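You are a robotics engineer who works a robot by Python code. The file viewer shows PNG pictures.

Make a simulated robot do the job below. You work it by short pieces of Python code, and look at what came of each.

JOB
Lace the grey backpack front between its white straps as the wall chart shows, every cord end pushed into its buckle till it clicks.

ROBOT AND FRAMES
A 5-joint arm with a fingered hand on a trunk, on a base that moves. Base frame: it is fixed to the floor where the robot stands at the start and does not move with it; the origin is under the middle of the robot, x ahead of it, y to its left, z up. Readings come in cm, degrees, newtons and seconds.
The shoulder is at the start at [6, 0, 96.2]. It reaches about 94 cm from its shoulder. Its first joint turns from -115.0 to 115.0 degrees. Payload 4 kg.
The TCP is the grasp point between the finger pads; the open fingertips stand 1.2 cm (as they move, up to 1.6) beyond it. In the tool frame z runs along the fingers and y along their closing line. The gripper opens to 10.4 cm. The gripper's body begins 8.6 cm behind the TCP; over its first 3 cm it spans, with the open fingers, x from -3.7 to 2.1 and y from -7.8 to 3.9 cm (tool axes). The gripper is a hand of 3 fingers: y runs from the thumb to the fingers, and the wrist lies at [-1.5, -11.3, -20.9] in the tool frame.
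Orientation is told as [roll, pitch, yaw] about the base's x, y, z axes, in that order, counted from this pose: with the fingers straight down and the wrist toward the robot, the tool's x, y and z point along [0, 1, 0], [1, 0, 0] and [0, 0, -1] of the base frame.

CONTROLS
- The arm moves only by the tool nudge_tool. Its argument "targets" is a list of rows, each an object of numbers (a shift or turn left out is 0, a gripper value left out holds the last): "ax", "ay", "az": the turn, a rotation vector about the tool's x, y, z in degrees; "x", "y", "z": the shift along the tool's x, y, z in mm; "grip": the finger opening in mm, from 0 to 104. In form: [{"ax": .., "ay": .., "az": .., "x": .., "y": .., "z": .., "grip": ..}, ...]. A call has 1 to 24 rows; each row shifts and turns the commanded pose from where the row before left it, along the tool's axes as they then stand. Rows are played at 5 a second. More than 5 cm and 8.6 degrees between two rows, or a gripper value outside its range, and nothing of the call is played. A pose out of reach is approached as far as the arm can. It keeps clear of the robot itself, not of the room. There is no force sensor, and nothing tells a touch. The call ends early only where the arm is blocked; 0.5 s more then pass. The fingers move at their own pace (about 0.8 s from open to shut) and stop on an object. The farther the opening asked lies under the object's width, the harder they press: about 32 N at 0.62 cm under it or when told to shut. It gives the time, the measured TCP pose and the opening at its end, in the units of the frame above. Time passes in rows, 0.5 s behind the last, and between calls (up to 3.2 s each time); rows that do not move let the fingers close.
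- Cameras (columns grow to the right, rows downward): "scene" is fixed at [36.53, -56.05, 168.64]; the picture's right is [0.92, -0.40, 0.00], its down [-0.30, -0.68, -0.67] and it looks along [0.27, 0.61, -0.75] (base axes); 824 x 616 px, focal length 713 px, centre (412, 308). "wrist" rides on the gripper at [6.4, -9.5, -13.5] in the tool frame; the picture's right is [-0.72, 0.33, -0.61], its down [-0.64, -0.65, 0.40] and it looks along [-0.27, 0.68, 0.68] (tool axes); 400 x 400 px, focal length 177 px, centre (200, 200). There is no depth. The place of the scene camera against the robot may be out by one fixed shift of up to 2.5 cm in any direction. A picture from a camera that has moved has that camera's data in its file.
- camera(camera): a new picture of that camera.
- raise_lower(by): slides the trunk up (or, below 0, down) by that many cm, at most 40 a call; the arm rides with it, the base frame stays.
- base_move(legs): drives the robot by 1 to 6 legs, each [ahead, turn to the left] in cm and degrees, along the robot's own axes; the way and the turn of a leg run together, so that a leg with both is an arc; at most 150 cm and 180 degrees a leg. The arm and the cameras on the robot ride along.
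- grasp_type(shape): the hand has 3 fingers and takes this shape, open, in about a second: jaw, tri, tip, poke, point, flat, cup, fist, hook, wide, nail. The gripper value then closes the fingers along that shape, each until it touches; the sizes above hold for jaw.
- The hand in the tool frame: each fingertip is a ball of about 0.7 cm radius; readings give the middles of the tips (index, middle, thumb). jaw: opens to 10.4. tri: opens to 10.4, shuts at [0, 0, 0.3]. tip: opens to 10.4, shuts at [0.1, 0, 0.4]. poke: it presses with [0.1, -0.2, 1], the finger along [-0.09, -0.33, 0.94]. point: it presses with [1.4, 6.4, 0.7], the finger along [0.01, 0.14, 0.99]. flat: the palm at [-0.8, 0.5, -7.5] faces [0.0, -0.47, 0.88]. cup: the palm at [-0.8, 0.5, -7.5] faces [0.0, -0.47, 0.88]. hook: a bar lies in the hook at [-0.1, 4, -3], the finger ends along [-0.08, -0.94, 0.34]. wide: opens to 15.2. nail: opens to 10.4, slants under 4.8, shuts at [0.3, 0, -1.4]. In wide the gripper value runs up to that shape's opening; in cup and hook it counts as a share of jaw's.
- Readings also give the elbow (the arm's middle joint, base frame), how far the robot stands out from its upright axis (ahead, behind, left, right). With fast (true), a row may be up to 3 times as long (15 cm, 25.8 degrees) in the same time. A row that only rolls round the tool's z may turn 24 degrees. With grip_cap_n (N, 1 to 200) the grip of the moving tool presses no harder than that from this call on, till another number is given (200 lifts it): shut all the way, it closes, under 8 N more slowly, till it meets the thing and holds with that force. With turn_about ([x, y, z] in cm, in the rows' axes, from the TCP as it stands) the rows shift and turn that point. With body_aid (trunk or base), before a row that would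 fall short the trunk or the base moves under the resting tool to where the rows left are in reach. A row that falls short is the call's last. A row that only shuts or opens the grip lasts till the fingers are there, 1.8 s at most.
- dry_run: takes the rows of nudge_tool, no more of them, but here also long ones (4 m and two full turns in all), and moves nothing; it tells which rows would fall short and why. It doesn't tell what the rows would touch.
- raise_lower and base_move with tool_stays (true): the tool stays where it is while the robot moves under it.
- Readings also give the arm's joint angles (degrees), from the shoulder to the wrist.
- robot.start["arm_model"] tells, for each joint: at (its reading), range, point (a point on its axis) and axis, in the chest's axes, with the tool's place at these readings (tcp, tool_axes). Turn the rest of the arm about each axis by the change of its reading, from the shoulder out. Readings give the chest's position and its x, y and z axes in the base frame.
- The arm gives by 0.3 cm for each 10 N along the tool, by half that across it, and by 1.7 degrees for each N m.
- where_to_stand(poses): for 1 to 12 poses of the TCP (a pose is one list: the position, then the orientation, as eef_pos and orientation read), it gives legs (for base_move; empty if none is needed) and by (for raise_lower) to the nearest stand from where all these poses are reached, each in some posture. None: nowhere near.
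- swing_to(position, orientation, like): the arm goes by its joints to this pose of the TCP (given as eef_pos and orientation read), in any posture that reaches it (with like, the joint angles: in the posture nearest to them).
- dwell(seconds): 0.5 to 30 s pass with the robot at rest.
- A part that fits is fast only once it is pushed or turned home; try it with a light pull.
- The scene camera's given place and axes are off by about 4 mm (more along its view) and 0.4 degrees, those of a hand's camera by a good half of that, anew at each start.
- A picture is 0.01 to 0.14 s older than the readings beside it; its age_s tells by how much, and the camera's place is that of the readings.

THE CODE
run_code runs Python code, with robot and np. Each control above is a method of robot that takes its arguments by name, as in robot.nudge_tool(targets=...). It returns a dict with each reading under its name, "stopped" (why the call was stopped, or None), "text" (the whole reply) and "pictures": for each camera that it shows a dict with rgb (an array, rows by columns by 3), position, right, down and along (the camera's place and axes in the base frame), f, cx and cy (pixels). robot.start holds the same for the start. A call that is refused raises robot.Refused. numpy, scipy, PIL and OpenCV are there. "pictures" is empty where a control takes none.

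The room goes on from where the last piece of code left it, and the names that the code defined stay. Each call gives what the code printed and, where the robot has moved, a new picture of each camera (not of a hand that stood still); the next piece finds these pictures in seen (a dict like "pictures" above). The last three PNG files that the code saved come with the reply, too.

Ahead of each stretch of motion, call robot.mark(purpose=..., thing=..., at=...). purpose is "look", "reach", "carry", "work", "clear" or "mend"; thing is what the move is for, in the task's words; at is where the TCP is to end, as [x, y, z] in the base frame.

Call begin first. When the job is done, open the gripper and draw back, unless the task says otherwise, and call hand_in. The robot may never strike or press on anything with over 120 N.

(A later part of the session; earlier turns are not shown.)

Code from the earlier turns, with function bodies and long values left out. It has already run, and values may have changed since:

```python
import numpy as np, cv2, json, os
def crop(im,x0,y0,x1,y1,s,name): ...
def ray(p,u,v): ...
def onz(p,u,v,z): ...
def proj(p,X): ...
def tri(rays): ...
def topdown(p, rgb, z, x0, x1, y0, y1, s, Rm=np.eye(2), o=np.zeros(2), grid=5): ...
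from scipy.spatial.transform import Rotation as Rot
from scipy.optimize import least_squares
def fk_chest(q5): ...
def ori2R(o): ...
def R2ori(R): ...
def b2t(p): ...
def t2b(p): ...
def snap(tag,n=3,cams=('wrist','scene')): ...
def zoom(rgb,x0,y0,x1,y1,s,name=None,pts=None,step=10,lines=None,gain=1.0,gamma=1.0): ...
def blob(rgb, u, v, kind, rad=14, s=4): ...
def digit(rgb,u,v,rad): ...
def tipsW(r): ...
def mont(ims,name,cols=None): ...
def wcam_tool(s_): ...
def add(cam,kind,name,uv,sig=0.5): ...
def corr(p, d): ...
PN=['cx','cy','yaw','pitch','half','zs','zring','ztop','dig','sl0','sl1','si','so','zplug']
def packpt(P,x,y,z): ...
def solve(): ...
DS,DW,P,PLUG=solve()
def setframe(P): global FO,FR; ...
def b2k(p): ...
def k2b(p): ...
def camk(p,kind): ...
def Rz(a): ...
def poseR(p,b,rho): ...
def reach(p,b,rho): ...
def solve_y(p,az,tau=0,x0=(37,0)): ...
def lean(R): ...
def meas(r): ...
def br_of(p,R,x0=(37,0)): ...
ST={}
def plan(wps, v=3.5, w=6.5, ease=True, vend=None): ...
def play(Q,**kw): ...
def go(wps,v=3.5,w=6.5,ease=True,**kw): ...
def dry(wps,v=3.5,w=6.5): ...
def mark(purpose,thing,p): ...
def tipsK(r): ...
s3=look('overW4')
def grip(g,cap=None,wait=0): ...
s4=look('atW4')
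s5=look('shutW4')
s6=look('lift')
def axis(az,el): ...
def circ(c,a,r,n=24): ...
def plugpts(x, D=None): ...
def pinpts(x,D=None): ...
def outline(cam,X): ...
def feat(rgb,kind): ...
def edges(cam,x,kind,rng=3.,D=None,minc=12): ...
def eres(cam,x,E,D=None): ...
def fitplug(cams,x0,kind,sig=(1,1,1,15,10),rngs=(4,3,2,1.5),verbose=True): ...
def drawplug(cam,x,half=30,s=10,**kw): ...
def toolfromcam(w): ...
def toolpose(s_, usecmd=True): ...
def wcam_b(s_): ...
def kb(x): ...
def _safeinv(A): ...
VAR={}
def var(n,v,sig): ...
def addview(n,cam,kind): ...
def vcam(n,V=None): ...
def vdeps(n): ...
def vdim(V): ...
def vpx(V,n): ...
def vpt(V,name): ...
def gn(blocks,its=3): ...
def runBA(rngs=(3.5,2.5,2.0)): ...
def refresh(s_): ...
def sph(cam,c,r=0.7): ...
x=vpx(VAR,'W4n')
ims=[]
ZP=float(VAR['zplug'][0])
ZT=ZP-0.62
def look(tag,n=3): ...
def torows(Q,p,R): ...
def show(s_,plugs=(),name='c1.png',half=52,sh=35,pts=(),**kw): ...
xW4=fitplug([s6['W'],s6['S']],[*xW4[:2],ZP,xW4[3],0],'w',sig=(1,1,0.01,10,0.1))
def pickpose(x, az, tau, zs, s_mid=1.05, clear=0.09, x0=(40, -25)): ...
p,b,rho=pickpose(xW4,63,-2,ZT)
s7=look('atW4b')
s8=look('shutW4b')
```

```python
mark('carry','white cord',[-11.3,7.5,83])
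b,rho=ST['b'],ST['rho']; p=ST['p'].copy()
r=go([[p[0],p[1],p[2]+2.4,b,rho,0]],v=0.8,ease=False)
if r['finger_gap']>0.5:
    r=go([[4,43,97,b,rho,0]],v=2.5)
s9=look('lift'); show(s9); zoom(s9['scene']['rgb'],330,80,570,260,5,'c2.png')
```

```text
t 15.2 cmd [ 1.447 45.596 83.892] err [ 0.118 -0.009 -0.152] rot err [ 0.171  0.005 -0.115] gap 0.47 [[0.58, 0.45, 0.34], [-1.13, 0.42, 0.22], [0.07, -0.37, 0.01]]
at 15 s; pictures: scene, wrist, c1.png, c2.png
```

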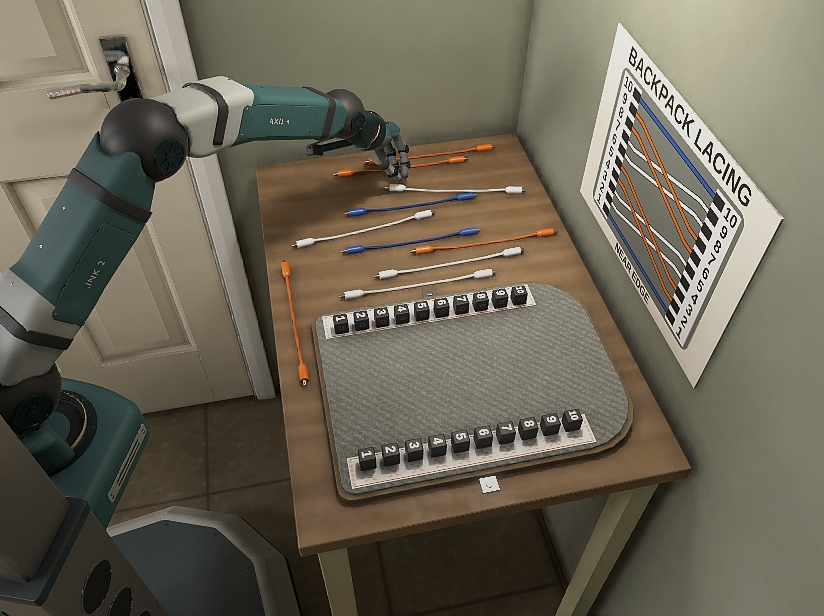

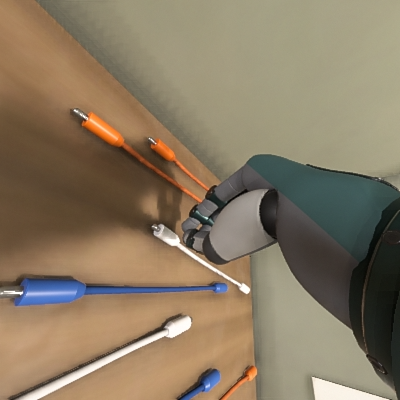

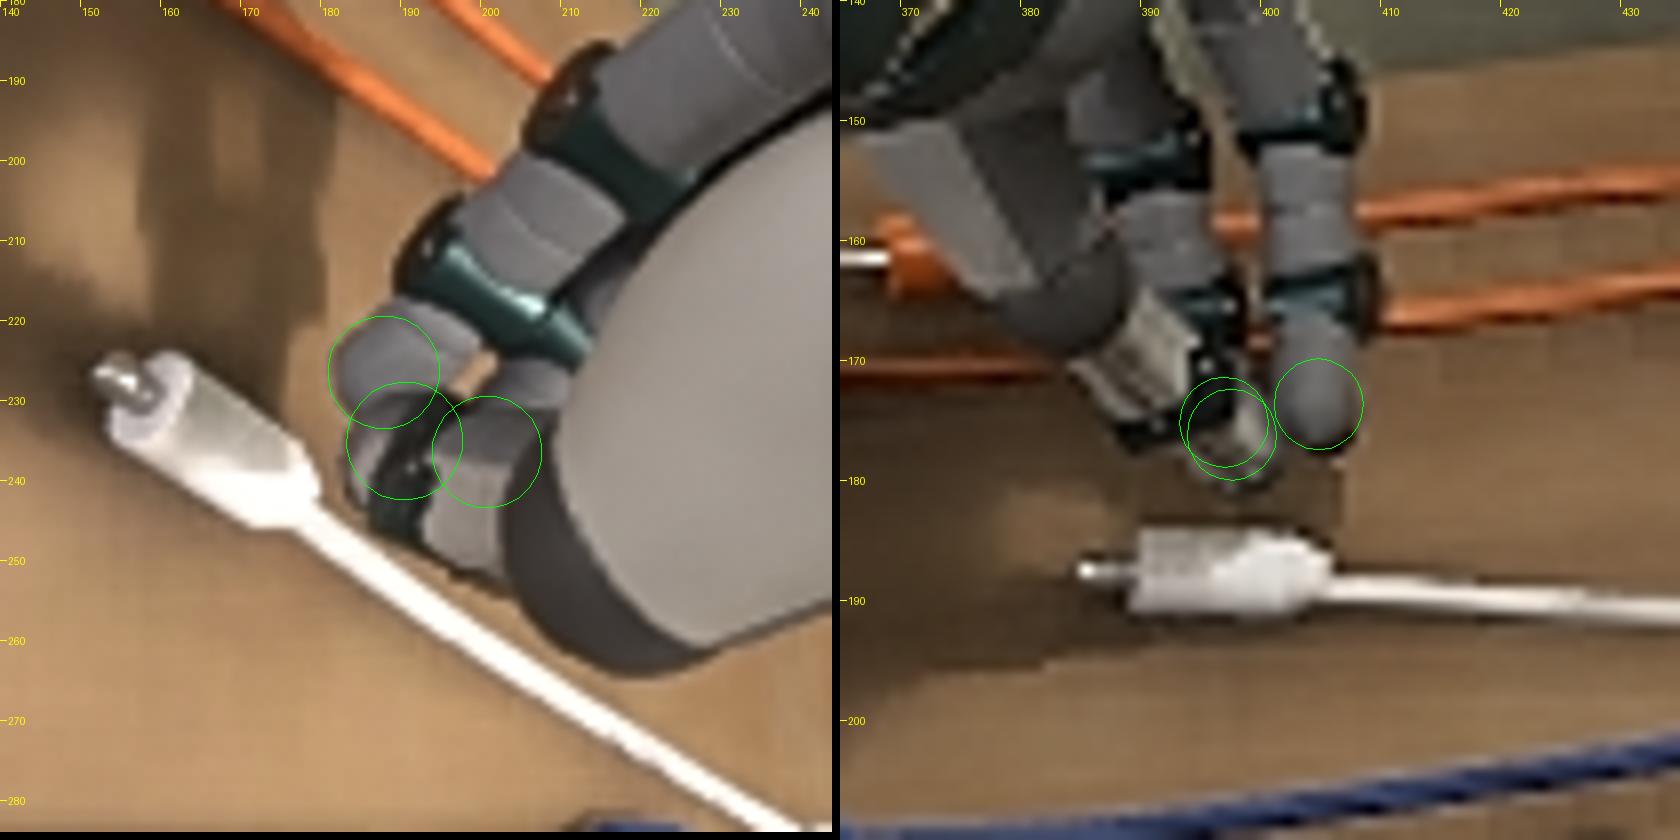

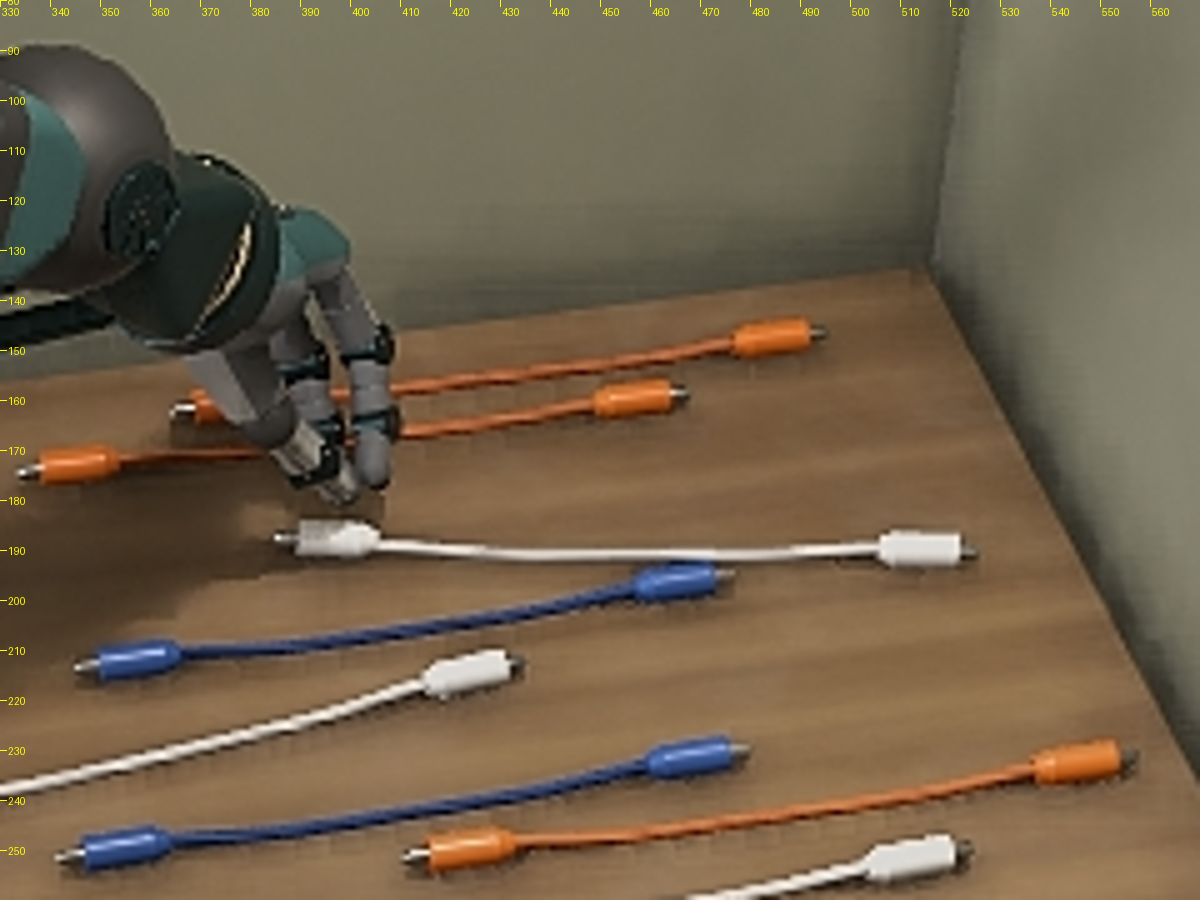

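```python
mark('mend','white cord',[1.2,45.7,80.5])
r=robot.grasp_type(shape='nail'); print(r['text'])
ST['grip']=104.
r=grip(24)
s10=look('nail24'); 
xW4=fitplug([s9['W'],s9['S'],s10['W']],[-0.1,45.9,ZP,165,0],'w',sig=(1,1,0.01,10,0.1))
show(s10,[xW4]); print(s10['T'])
```

```text
time_s: 16.1
eef_pos: [78.17, 44.71, 83.74]
orientation: [-20.2, -1.8, 51.9]
finger_gap: 9.63
shape: nail
fingertips: [[0.09, 5.61, 0.37], [-0.91, -0.52, -4.59], [-0.06, -5.63, 0.16]]
joint angles: [29.3, 46.5, 0.0, 71.3, 0.0, 19.0, -30.4]
elbow: [36.98, 22.96, 116.97]
trunk travel left (down, up): [-47.5, 51.5]
robot x, y, heading: [9.27, 5.32, 57.5]
stands out: [76.6, 28.6, 32.6, 38.2]
chest position: [9.77, 5.4, 96.25]
chest axes: [[0.5386, 0.8426, -0.0001], [-0.8426, 0.5386, 0.0], [0.0, 0.0, 1.0]]
t 18.2 cmd [ 1.447 45.596 83.892] err [ 0.118 -0.009 -0.162] rot err [ 0.171  0.005 -0.115] gap 2.38 [[0.22, 1.78, -1.39], [-0.95, -0.46, -4.81], [0.18, -1.92, -1.45]]
plug [ -0.509  45.58   81.112 167.008   0.002] n [64, 38, 63] med [0.23, 0.14, 0.3]
[[ 1.655 47.446 85.093]
 [ 0.511 45.382 88.63 ]
 [-0.006 44.139 85.041]]
at 18 s; pictures: scene, wrist, c1.png
```

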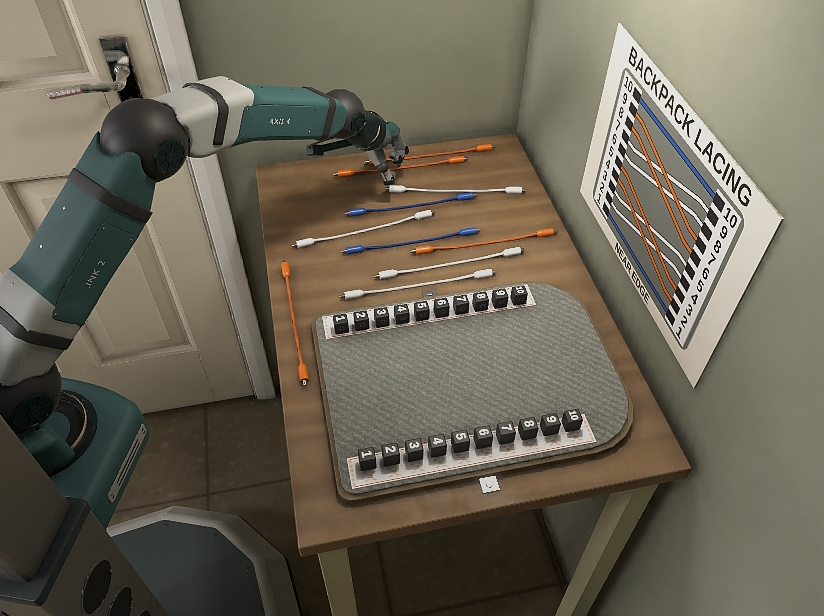

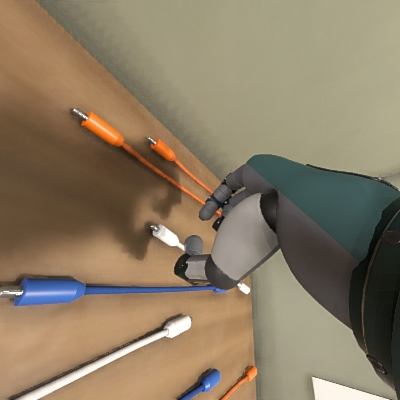

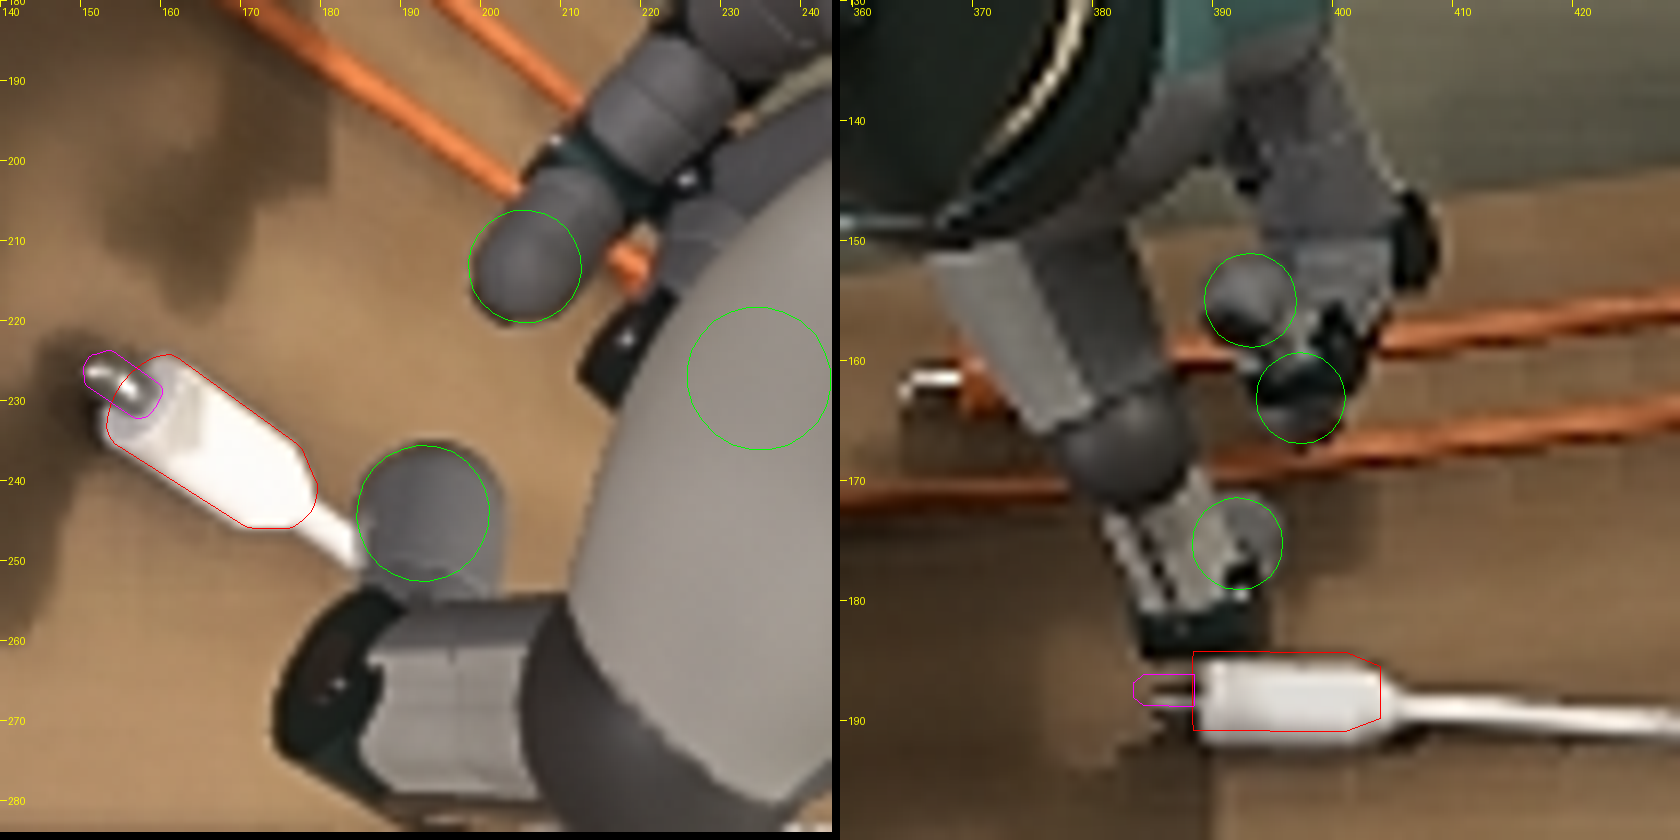

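```python
def fitplug(cams,x0,kind,sig=(1,1,1,15,10),rngs=(4,3,2,1.5),verbose=True,xi=None,extra=None):
    x0=np.array(x0,float);x=x0.copy() if xi is None else np.array(xi,float)
    rb=lambda r:np.sign(r)*np.sqrt(np.log1p(r*r))
    for rng in rngs:
        Es=[edges(c,x,kind,rng*(1 if c['f']<300 else 0.7)+0.3) for c in cams]
        f=lambda y:np.r_[np.concatenate([rb(eres(c,y,E)/0.5)*min(1,np.sqrt(20/max(len(E),1))) for c,E in zip(cams,Es)]),(y-x0)/np.array(sig),extra(y) if extra else []]
        x=least_squares(f,x,x_scale=[.1,.1,.1,2,2],max_nfev=30).x
    if verbose: print('plug',x,'n',[len(E) for E in Es],'med',[round(float(np.median(np.abs(eres(c,x,E)))),2) if len(E) else None for c,E in zip(cams,Es)])
    return x
xW4=fitplug([s9['W'],s9['S'],s10['W'],s10['S']],[-0.1,45.9,ZP,165,0],'w',sig=(1,1,0.02,10,0.5))
for a,b_ in (((185,268),(386,182.5)),((214,202),(398,157))):
    X,e=tri([ray(s10['W'],*a),ray(s10['S'],*b_)]); print('joint in tool',(X-s10['p'])@s10['R'],e)
TN=np.array([[0.22,1.82,-1.40],[0.2,-1.88,-1.44]])
def nailpose(x,az,zs,s_mid=1.25,h=0.5,tau=-0.6,x0=(40,-25)):
    g=np.array(x[:3])-axis(x[3],x[4])*s_mid; g[2]=zs+h; p=g.copy()
    for i in range(3):
        b,rho=solve_y(p,az,tau,x0); R=poseR(p,b,rho); p=g-R@TN.mean(0)
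    print('pose',p,'b,rho',round(b,1),round(rho,1),'lean',round(lean(R),1),'reach',round(reach(p,b,rho),1))
    return p,b,rho
p,b,rho=nailpose(xW4,65,ZT)
mark('mend','white cord',p)
r=go([[p[0],p[1],p[2]+1.5,b,rho,24],[*p,b,rho,24]],v=1.4)
s11=look('nail down'); show(s11,[xW4],'c1.png'); print(s11['T'])
r=grip(0,cap=5)
s12=look('nail shut'); show(s12,[xW4],'c2.png'); print(s12['T'])
```

```text
plug [ -0.256  45.69   80.807 166.248  -0.242] n [62, 30, 62, 43] med [0.27, 0.47, 0.3, 0.2]
joint in tool [ 0.383 -4.414 -1.998] [np.float64(0.1568891508989267), np.float64(0.15688915089892147)]
joint in tool [ 0.215  3.027 -2.007] [np.float64(0.09304449055261456), np.float64(0.09304449055260074)]
pose [ 1.631 45.126 79.436] b,rho 42.7 -33.2 lean -21.8 reach 60.4
t 19.5 cmd [ 1.631 45.126 79.436] err [-0.018 -0.049  0.064] rot err [0.019 0.097 0.047] gap 2.44 [[0.24, 1.91, -1.44], [-0.88, -0.34, -4.75], [0.18, -1.97, -1.48]]
[[ 1.747 47.158 80.765]
 [ 0.609 45.165 84.23 ]
 [ 0.142 43.625 80.782]]
t 20.2 cmd [ 1.631 45.126 79.436] err [0.049 0.025 0.074] rot err [-0.074  0.097  0.085] gap 1.59 [[0.26, 1.27, -1.45], [-0.88, -0.34, -4.75], [0.38, -1.53, -1.53]]
[[ 1.469 46.638 80.781]
 [ 0.622 45.214 84.25 ]
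 [ 0.157 44.16  80.779]]
at 20 s; pictures: scene, wrist, c1.png, c2.png
```

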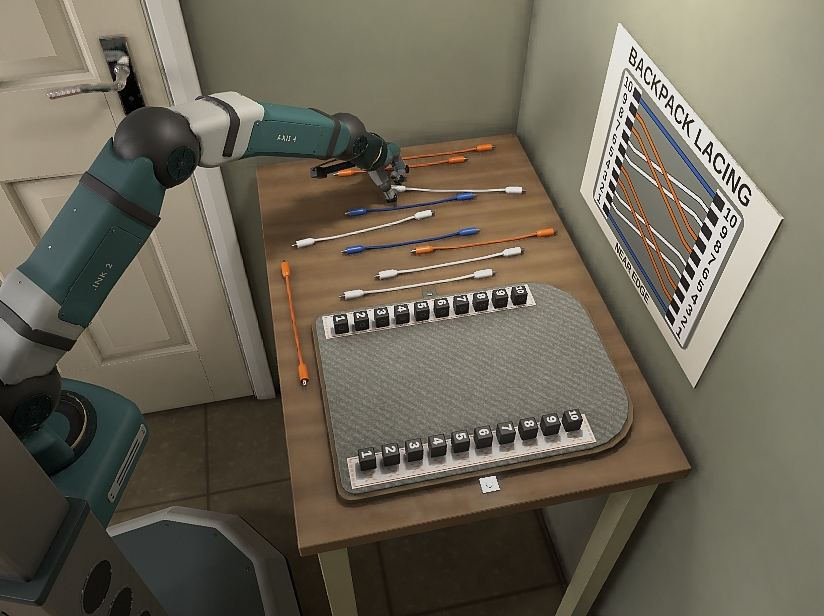

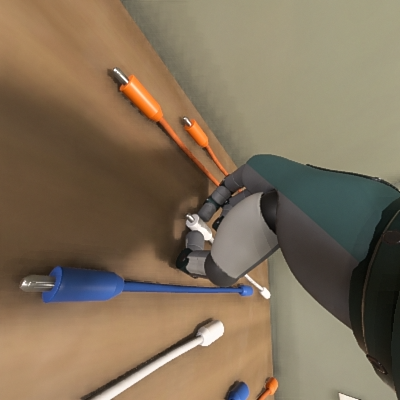

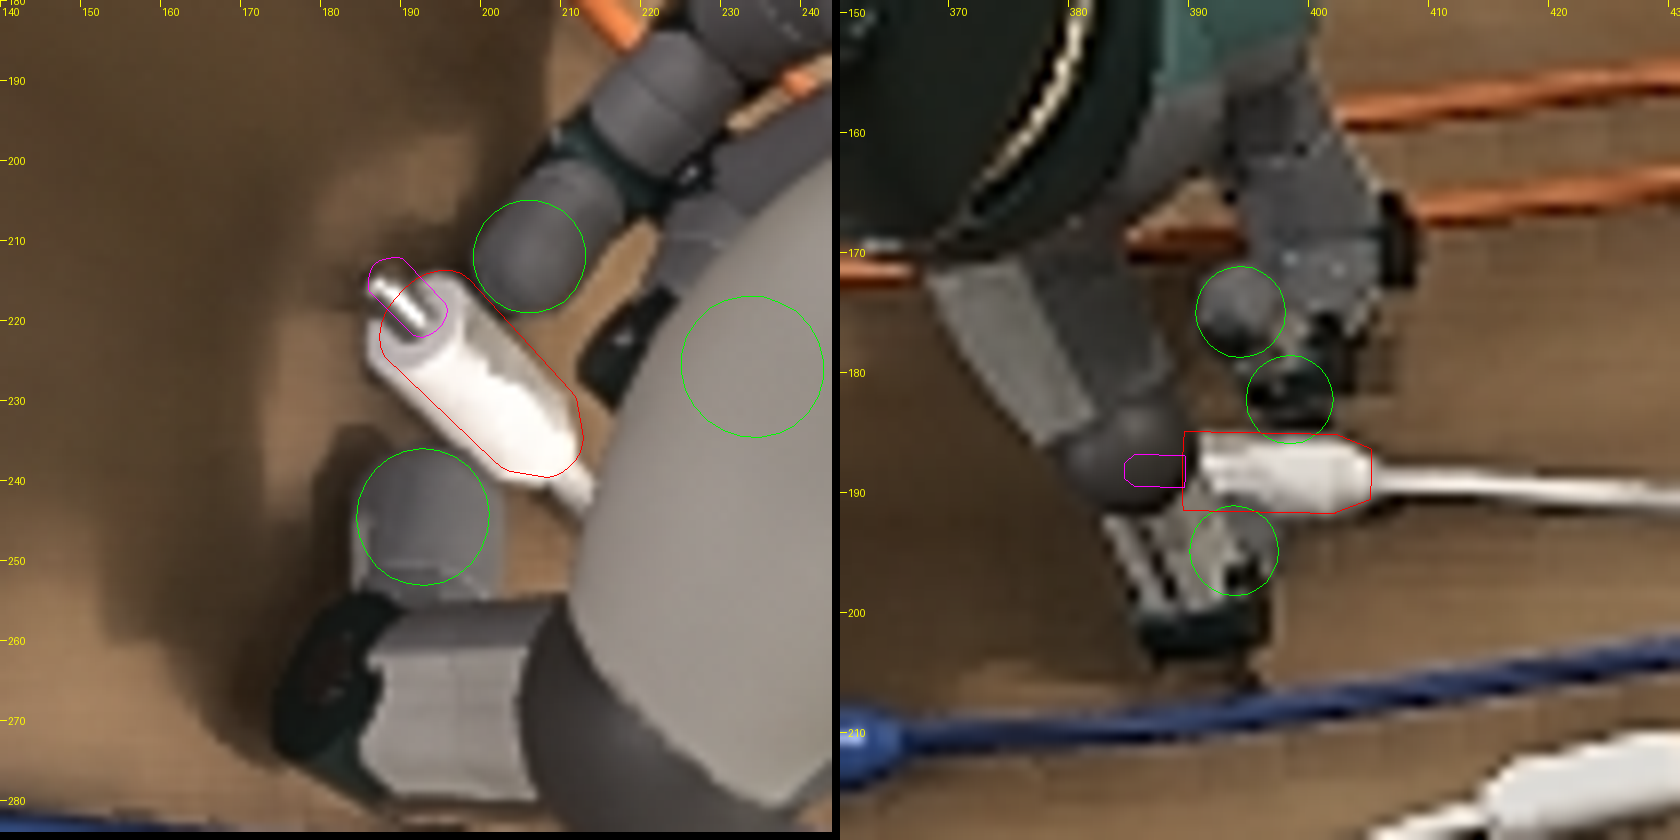

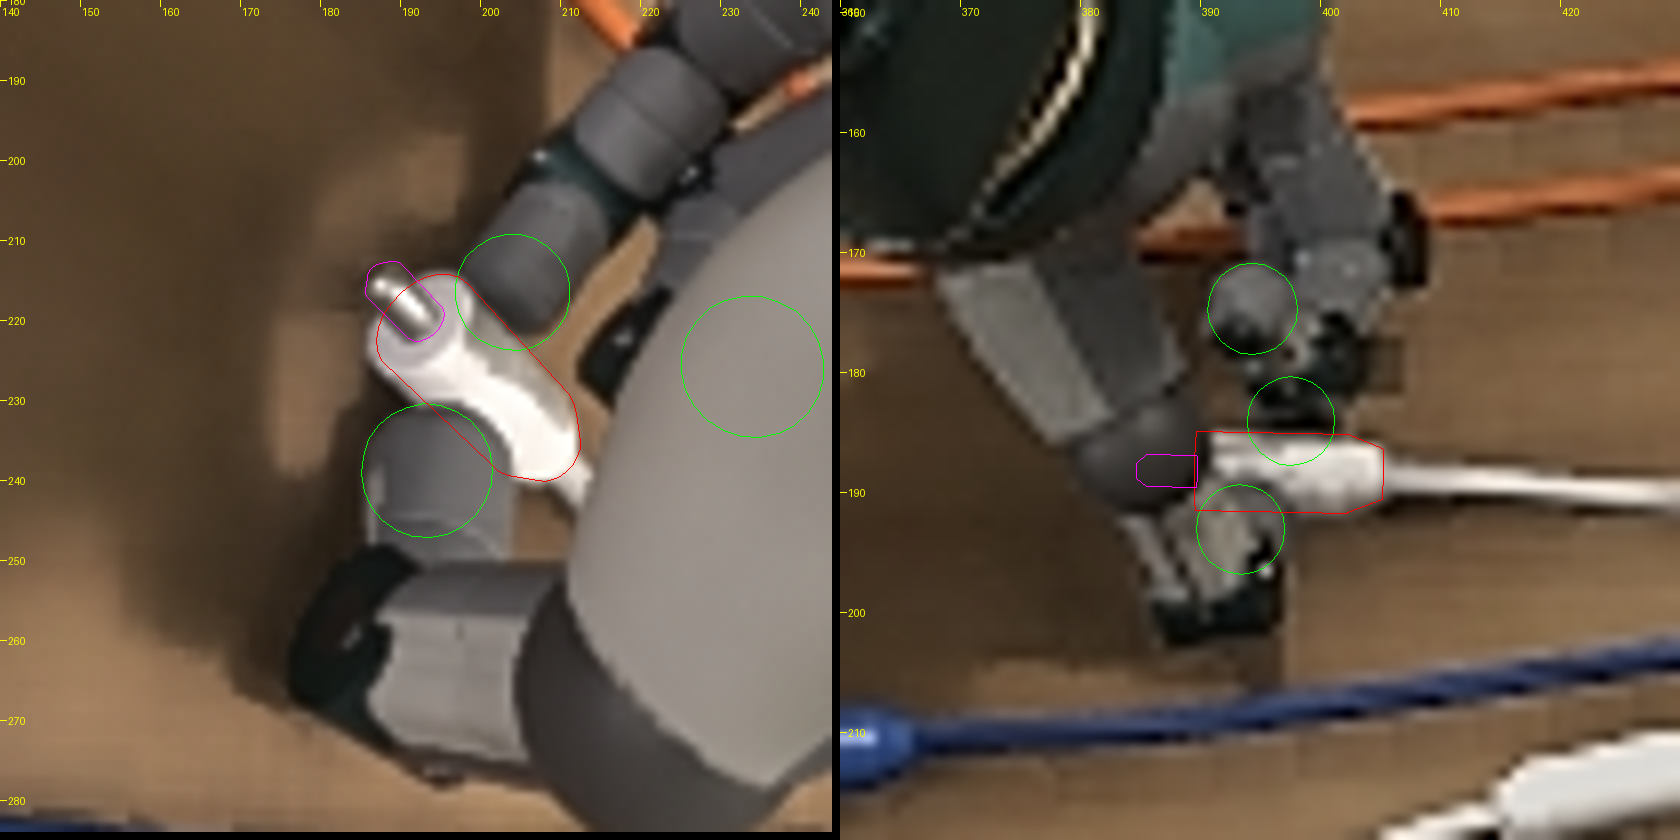

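```python
mark('carry','white cord',[-11.3,7.5,83])
b,rho=ST['b'],ST['rho']; p=ST['p'].copy()
r=play([[p[0],p[1],p[2]+dz,b,rho,0] for dz in (0.05,0.1,0.15,0.25,0.6,1.3,2.1)])
s13=look('lift'); show(s13); print(s13['T'])
```

```text
t 22.0 cmd [ 1.631 45.126 81.536] err [ 0.147 -0.16   0.064] rot err [0.112 0.097 0.01 ] gap 0.91 [[0.36, 0.82, -1.48], [-0.89, -0.42, -5.43], [0.28, -1.56, -1.52]]
[[ 1.207 46.181 82.759]
 [ 0.39  45.15  86.879]
 [ 0.254 44.    82.802]]
at 22 s; pictures: scene, wrist, c1.png
```

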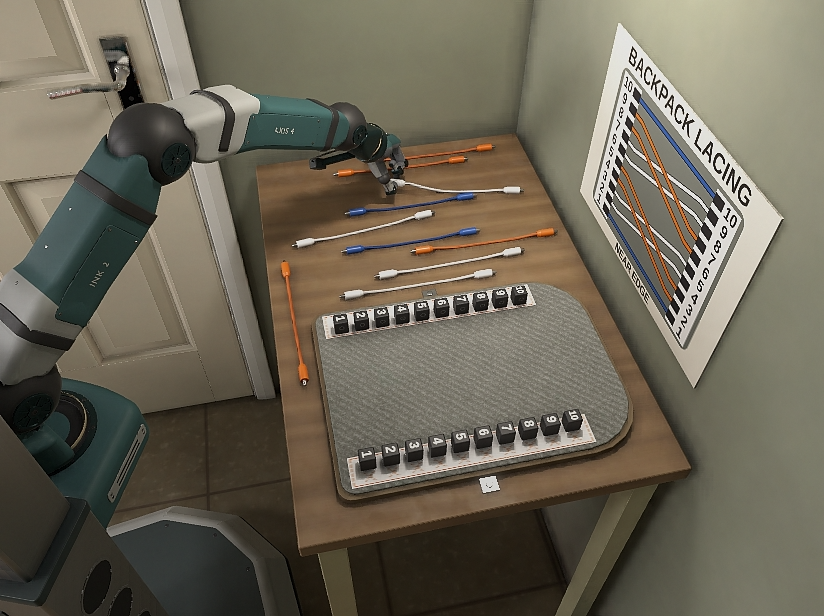

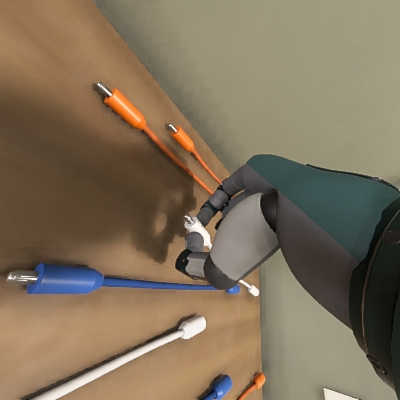

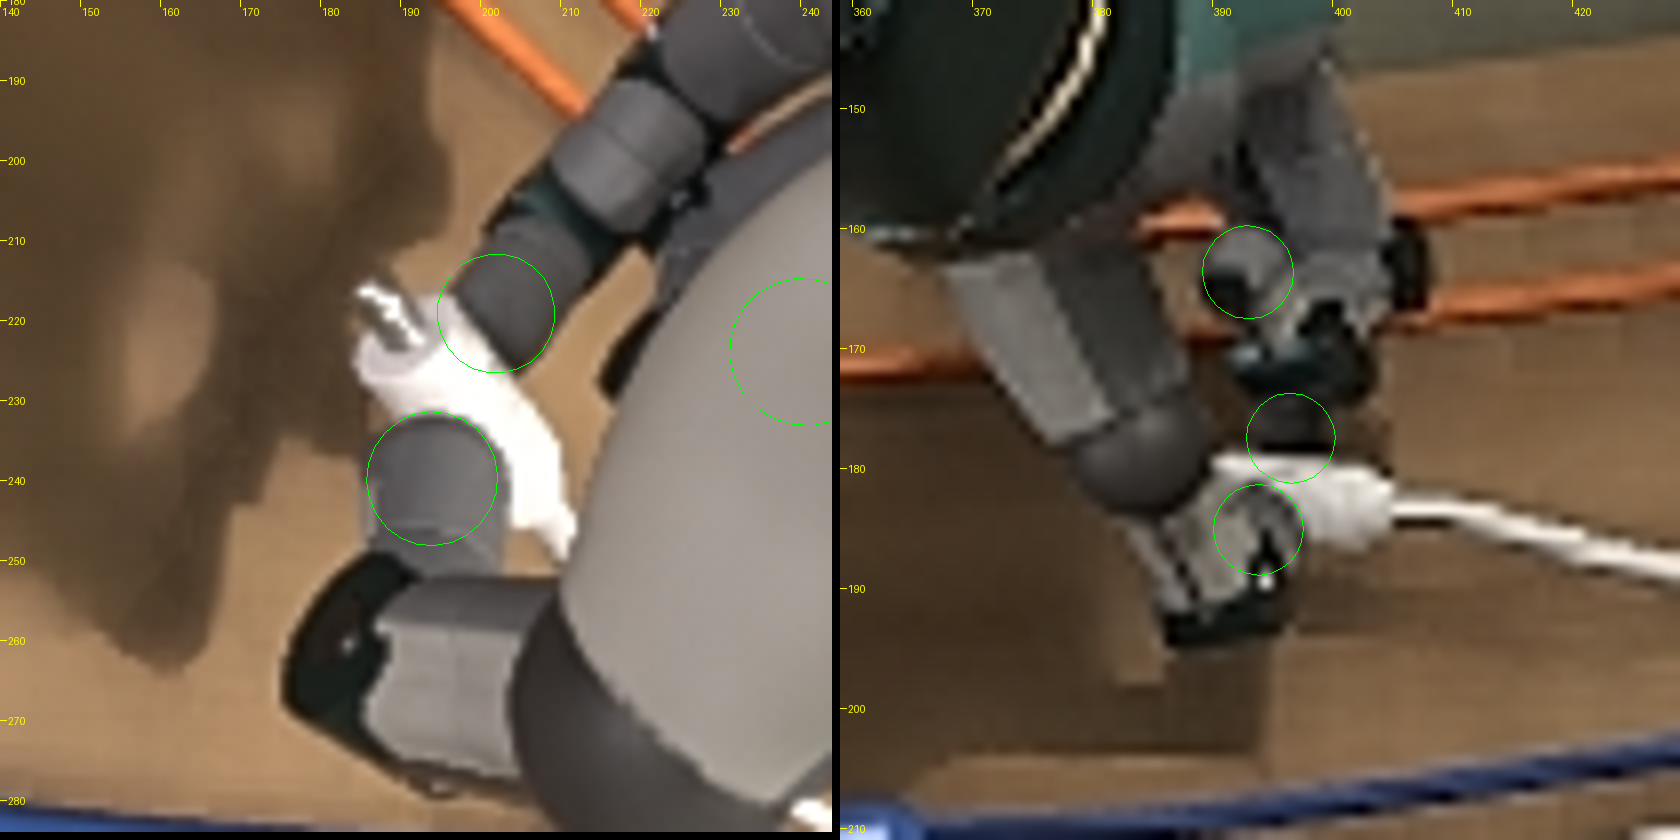

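```python
b,rho=ST['b'],ST['rho']
r=go([[3.5,44,90,b,rho,0],[6,41.5,99,b,rho,0]],v=2.5)
s14=look('lift2'); show(s14); zoom(s14['scene']['rgb'],330,60,570,260,5,'c2.png')
```

```text
t 24.3 cmd [ 6.  41.5 99. ] err [0.128 0.013 0.05 ] rot err [-0.025  0.096  0.207] gap 0.9 [[0.36, 0.82, -1.48], [-0.89, -0.42, -5.43], [0.28, -1.56, -1.52]]
at 26 s; pictures: scene, wrist, c1.png, c2.png
```

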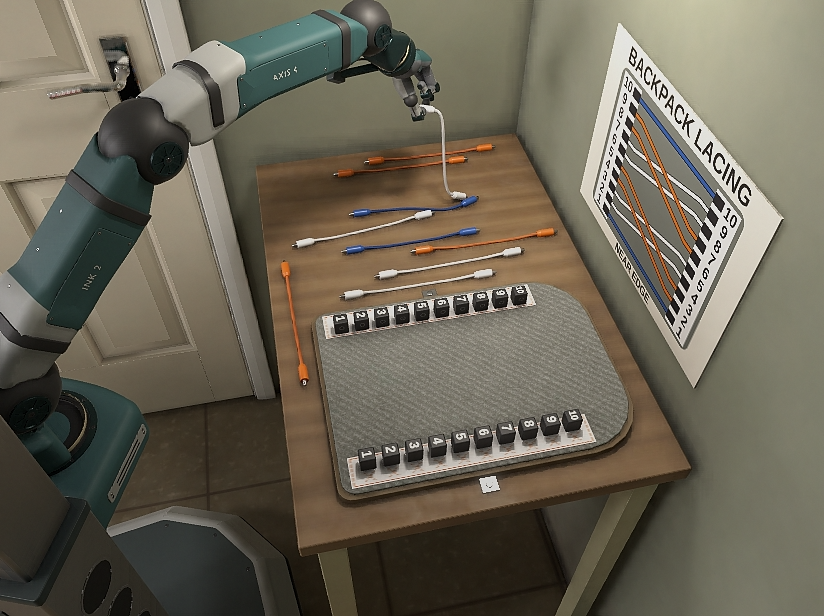

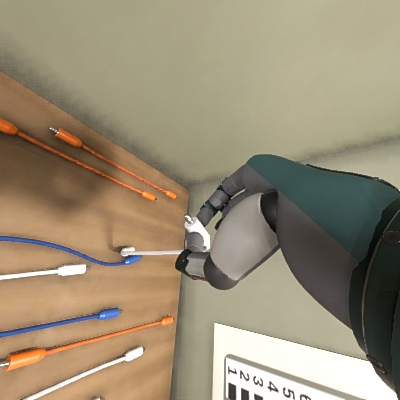

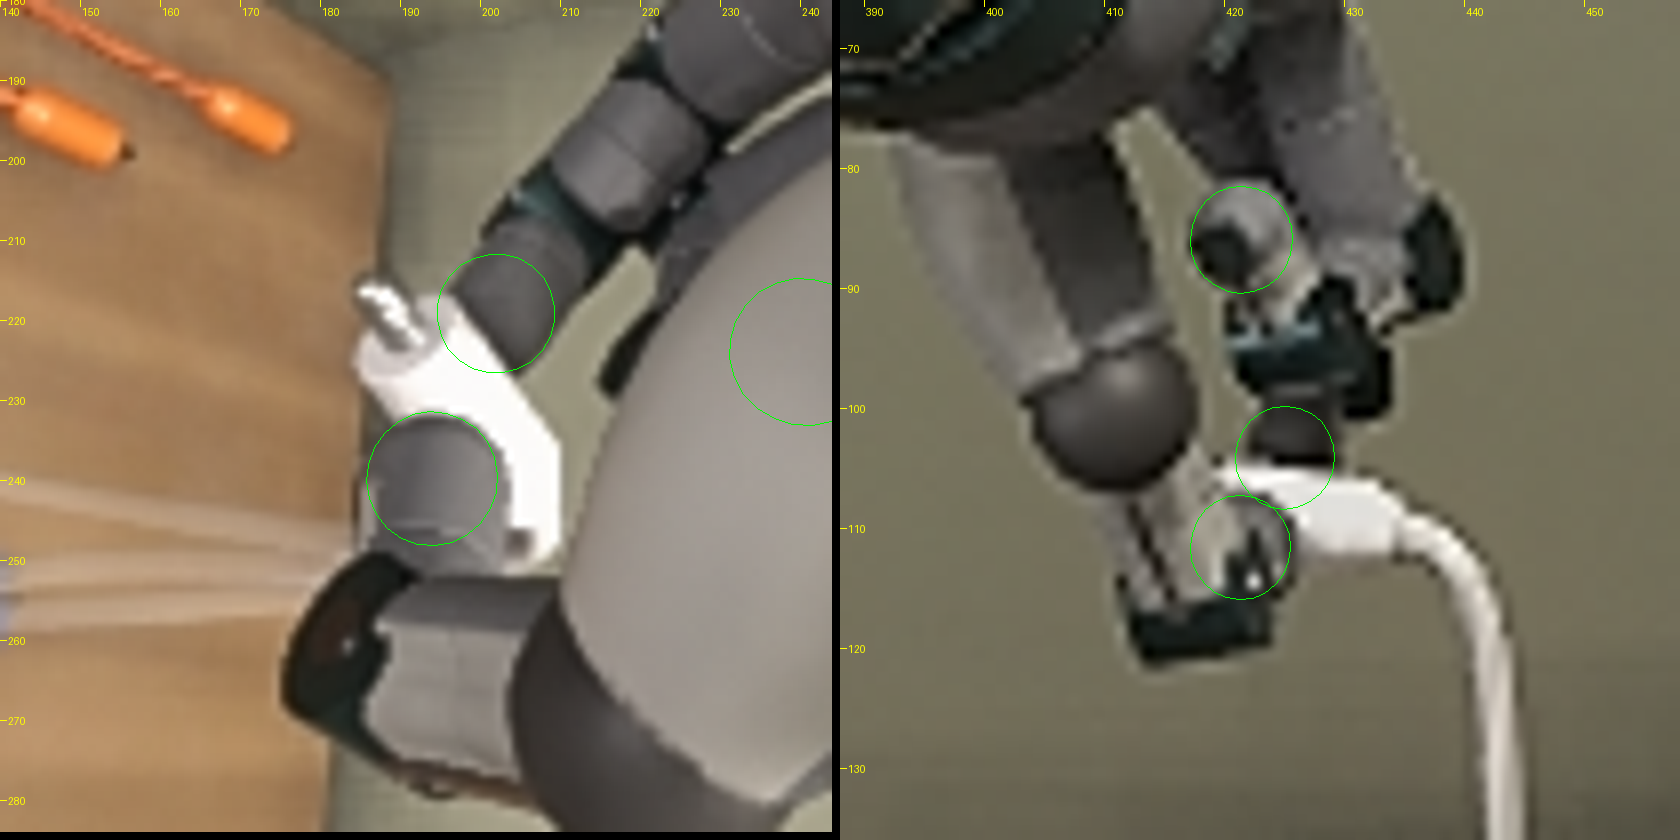

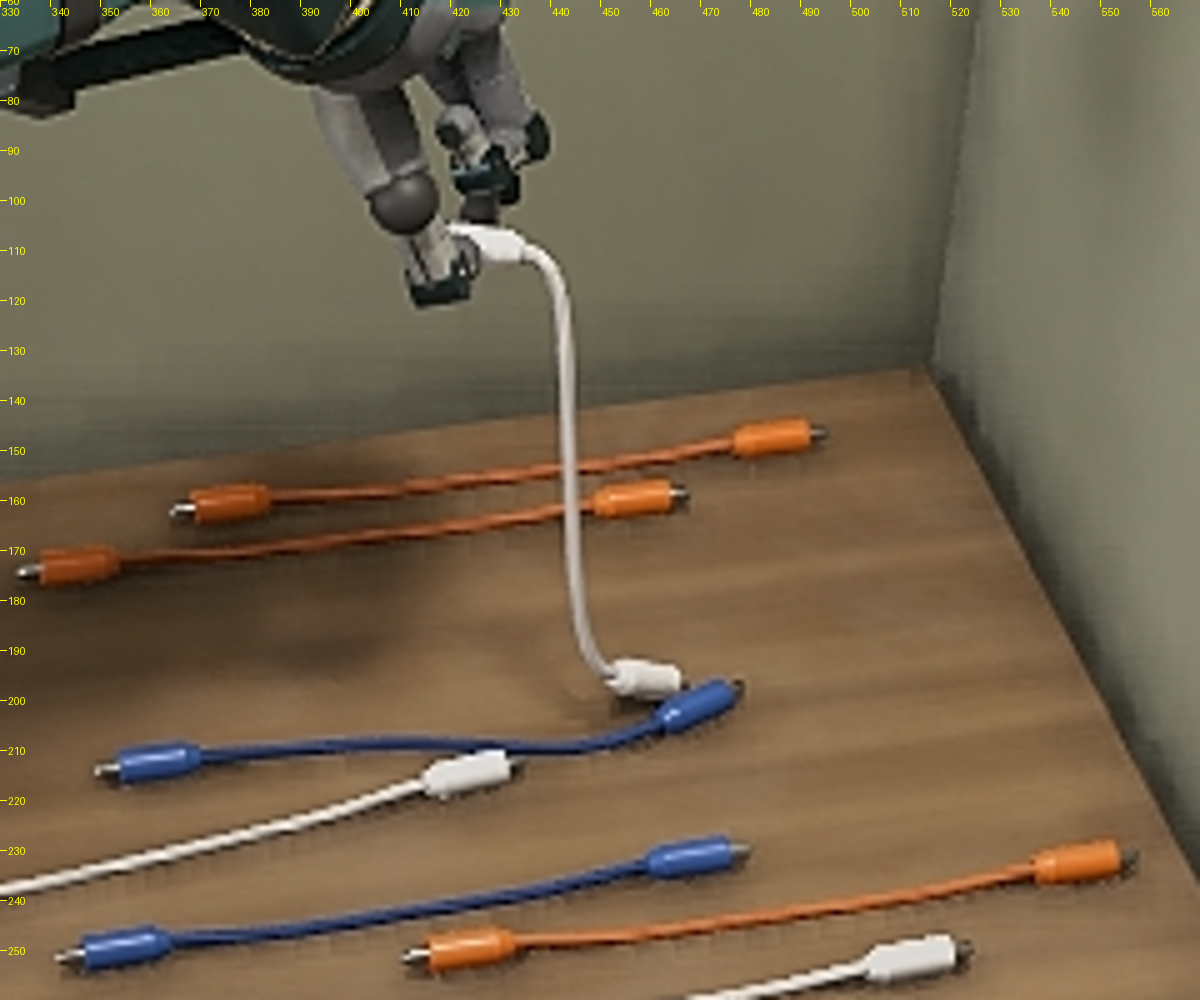

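```python
def plan2(wps,n,prof='smooth'):
    Q=plan(wps,v=0.25,w=0.5,ease=False); Q=np.r_[[np.r_[ST['p'],ST['b'],ST['rho'],ST['grip']]],Q]
    u=np.arange(1,n+1)/n
    s={'smooth':u-np.sin(2*np.pi*u)/(2*np.pi),'cos':(1-np.cos(np.pi*u))/2,'lin':u,'out':np.sin(np.pi*u/2),'in':1-np.cos(np.pi*u/2)}[prof]
    out=np.stack([np.interp(s*(len(Q)-1),np.arange(len(Q)),Q[:,k]) for k in range(6)],1)
    rows,_,_=torows(out,ST['p'],ST['R'])
    m=max(np.linalg.norm([r.get(k,0) for k in 'xyz']) for r in rows); a=max(np.linalg.norm([r.get(k,0) for k in('ax','ay','az')]) for r in rows)
    if m>49 or a>8.4: return plan2(wps,n+1,prof)
    return out
def sock(side,i): return b2k(vpt(VAR,('ring',side,i)))
def pinch2tcp(g,pt,az=0,tau=0):
    p=np.array(g,float)
    for i in range(3):
        b,rho=solve_y(p,az,tau); R=poseR(p,b,rho); p=np.array(g)-R@pt
    return [*p,b,rho]
print(sock('L',2),sock('R',4),sock('L',10),sock('R',1))
PT=np.array([0.32,-0.37,-1.5])
a=pinch2tcp([1.2,-6.5,108.5],PT); print(a)
b,rho=ST['b'],ST['rho']
wps=[[6,40,106.5,b,rho*0.9,0],[4.5,28,109,b-2,rho*0.6,0],[2.2,8,109,a[3],a[4]*0.5-3,0],[*a,0]]
Q=plan2(wps,20); print(len(Q),[round(reach(q[:3],q[3],q[4])) for q in Q])
print(robot.dry_run(targets=torows(Q,ST['p'],ST['R'])[0])['text'])
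r=play(Q)
s15=look('hang',n=1); show(s15); zoom(s15['scene']['rgb'],330,230,610,480,4,'c2.png')
```

```text
[-11.236  11.023  83.288] [ -4.84  -11.018  83.288] [14.473 10.987 83.288] [-14.481 -11.004  83.288]
[np.float64(1.5699999999976462), np.float64(-6.961393193243456), np.float64(107.03729144350956), np.float64(37.34290199394222), np.float64(-9.03262006756742)]
23 [66, 66, 66, 66, 67, 68, 68, 67, 65, 64, 62, 60, 59, 58, 58, 57, 57, 56, 56, 56, 56, 56, 56]
every row is in reach
fingertips at the last pose, as now bent (base frame): [[69.0, -6.5, 108.4], [67.7, -7.1, 112.5], [66.6, -6.1, 108.5]]
t 32.3 cmd [  1.57   -6.961 107.037] err [ 0.177 -0.15   0.073] rot err [-0.194 -0.035  0.07 ] gap 0.85 [[0.36, 0.82, -1.48], [-0.9, -0.34, -5.31], [0.22, -1.55, -1.54]]
at 33 s; pictures: scene, wrist, c1.png, c2.png
```

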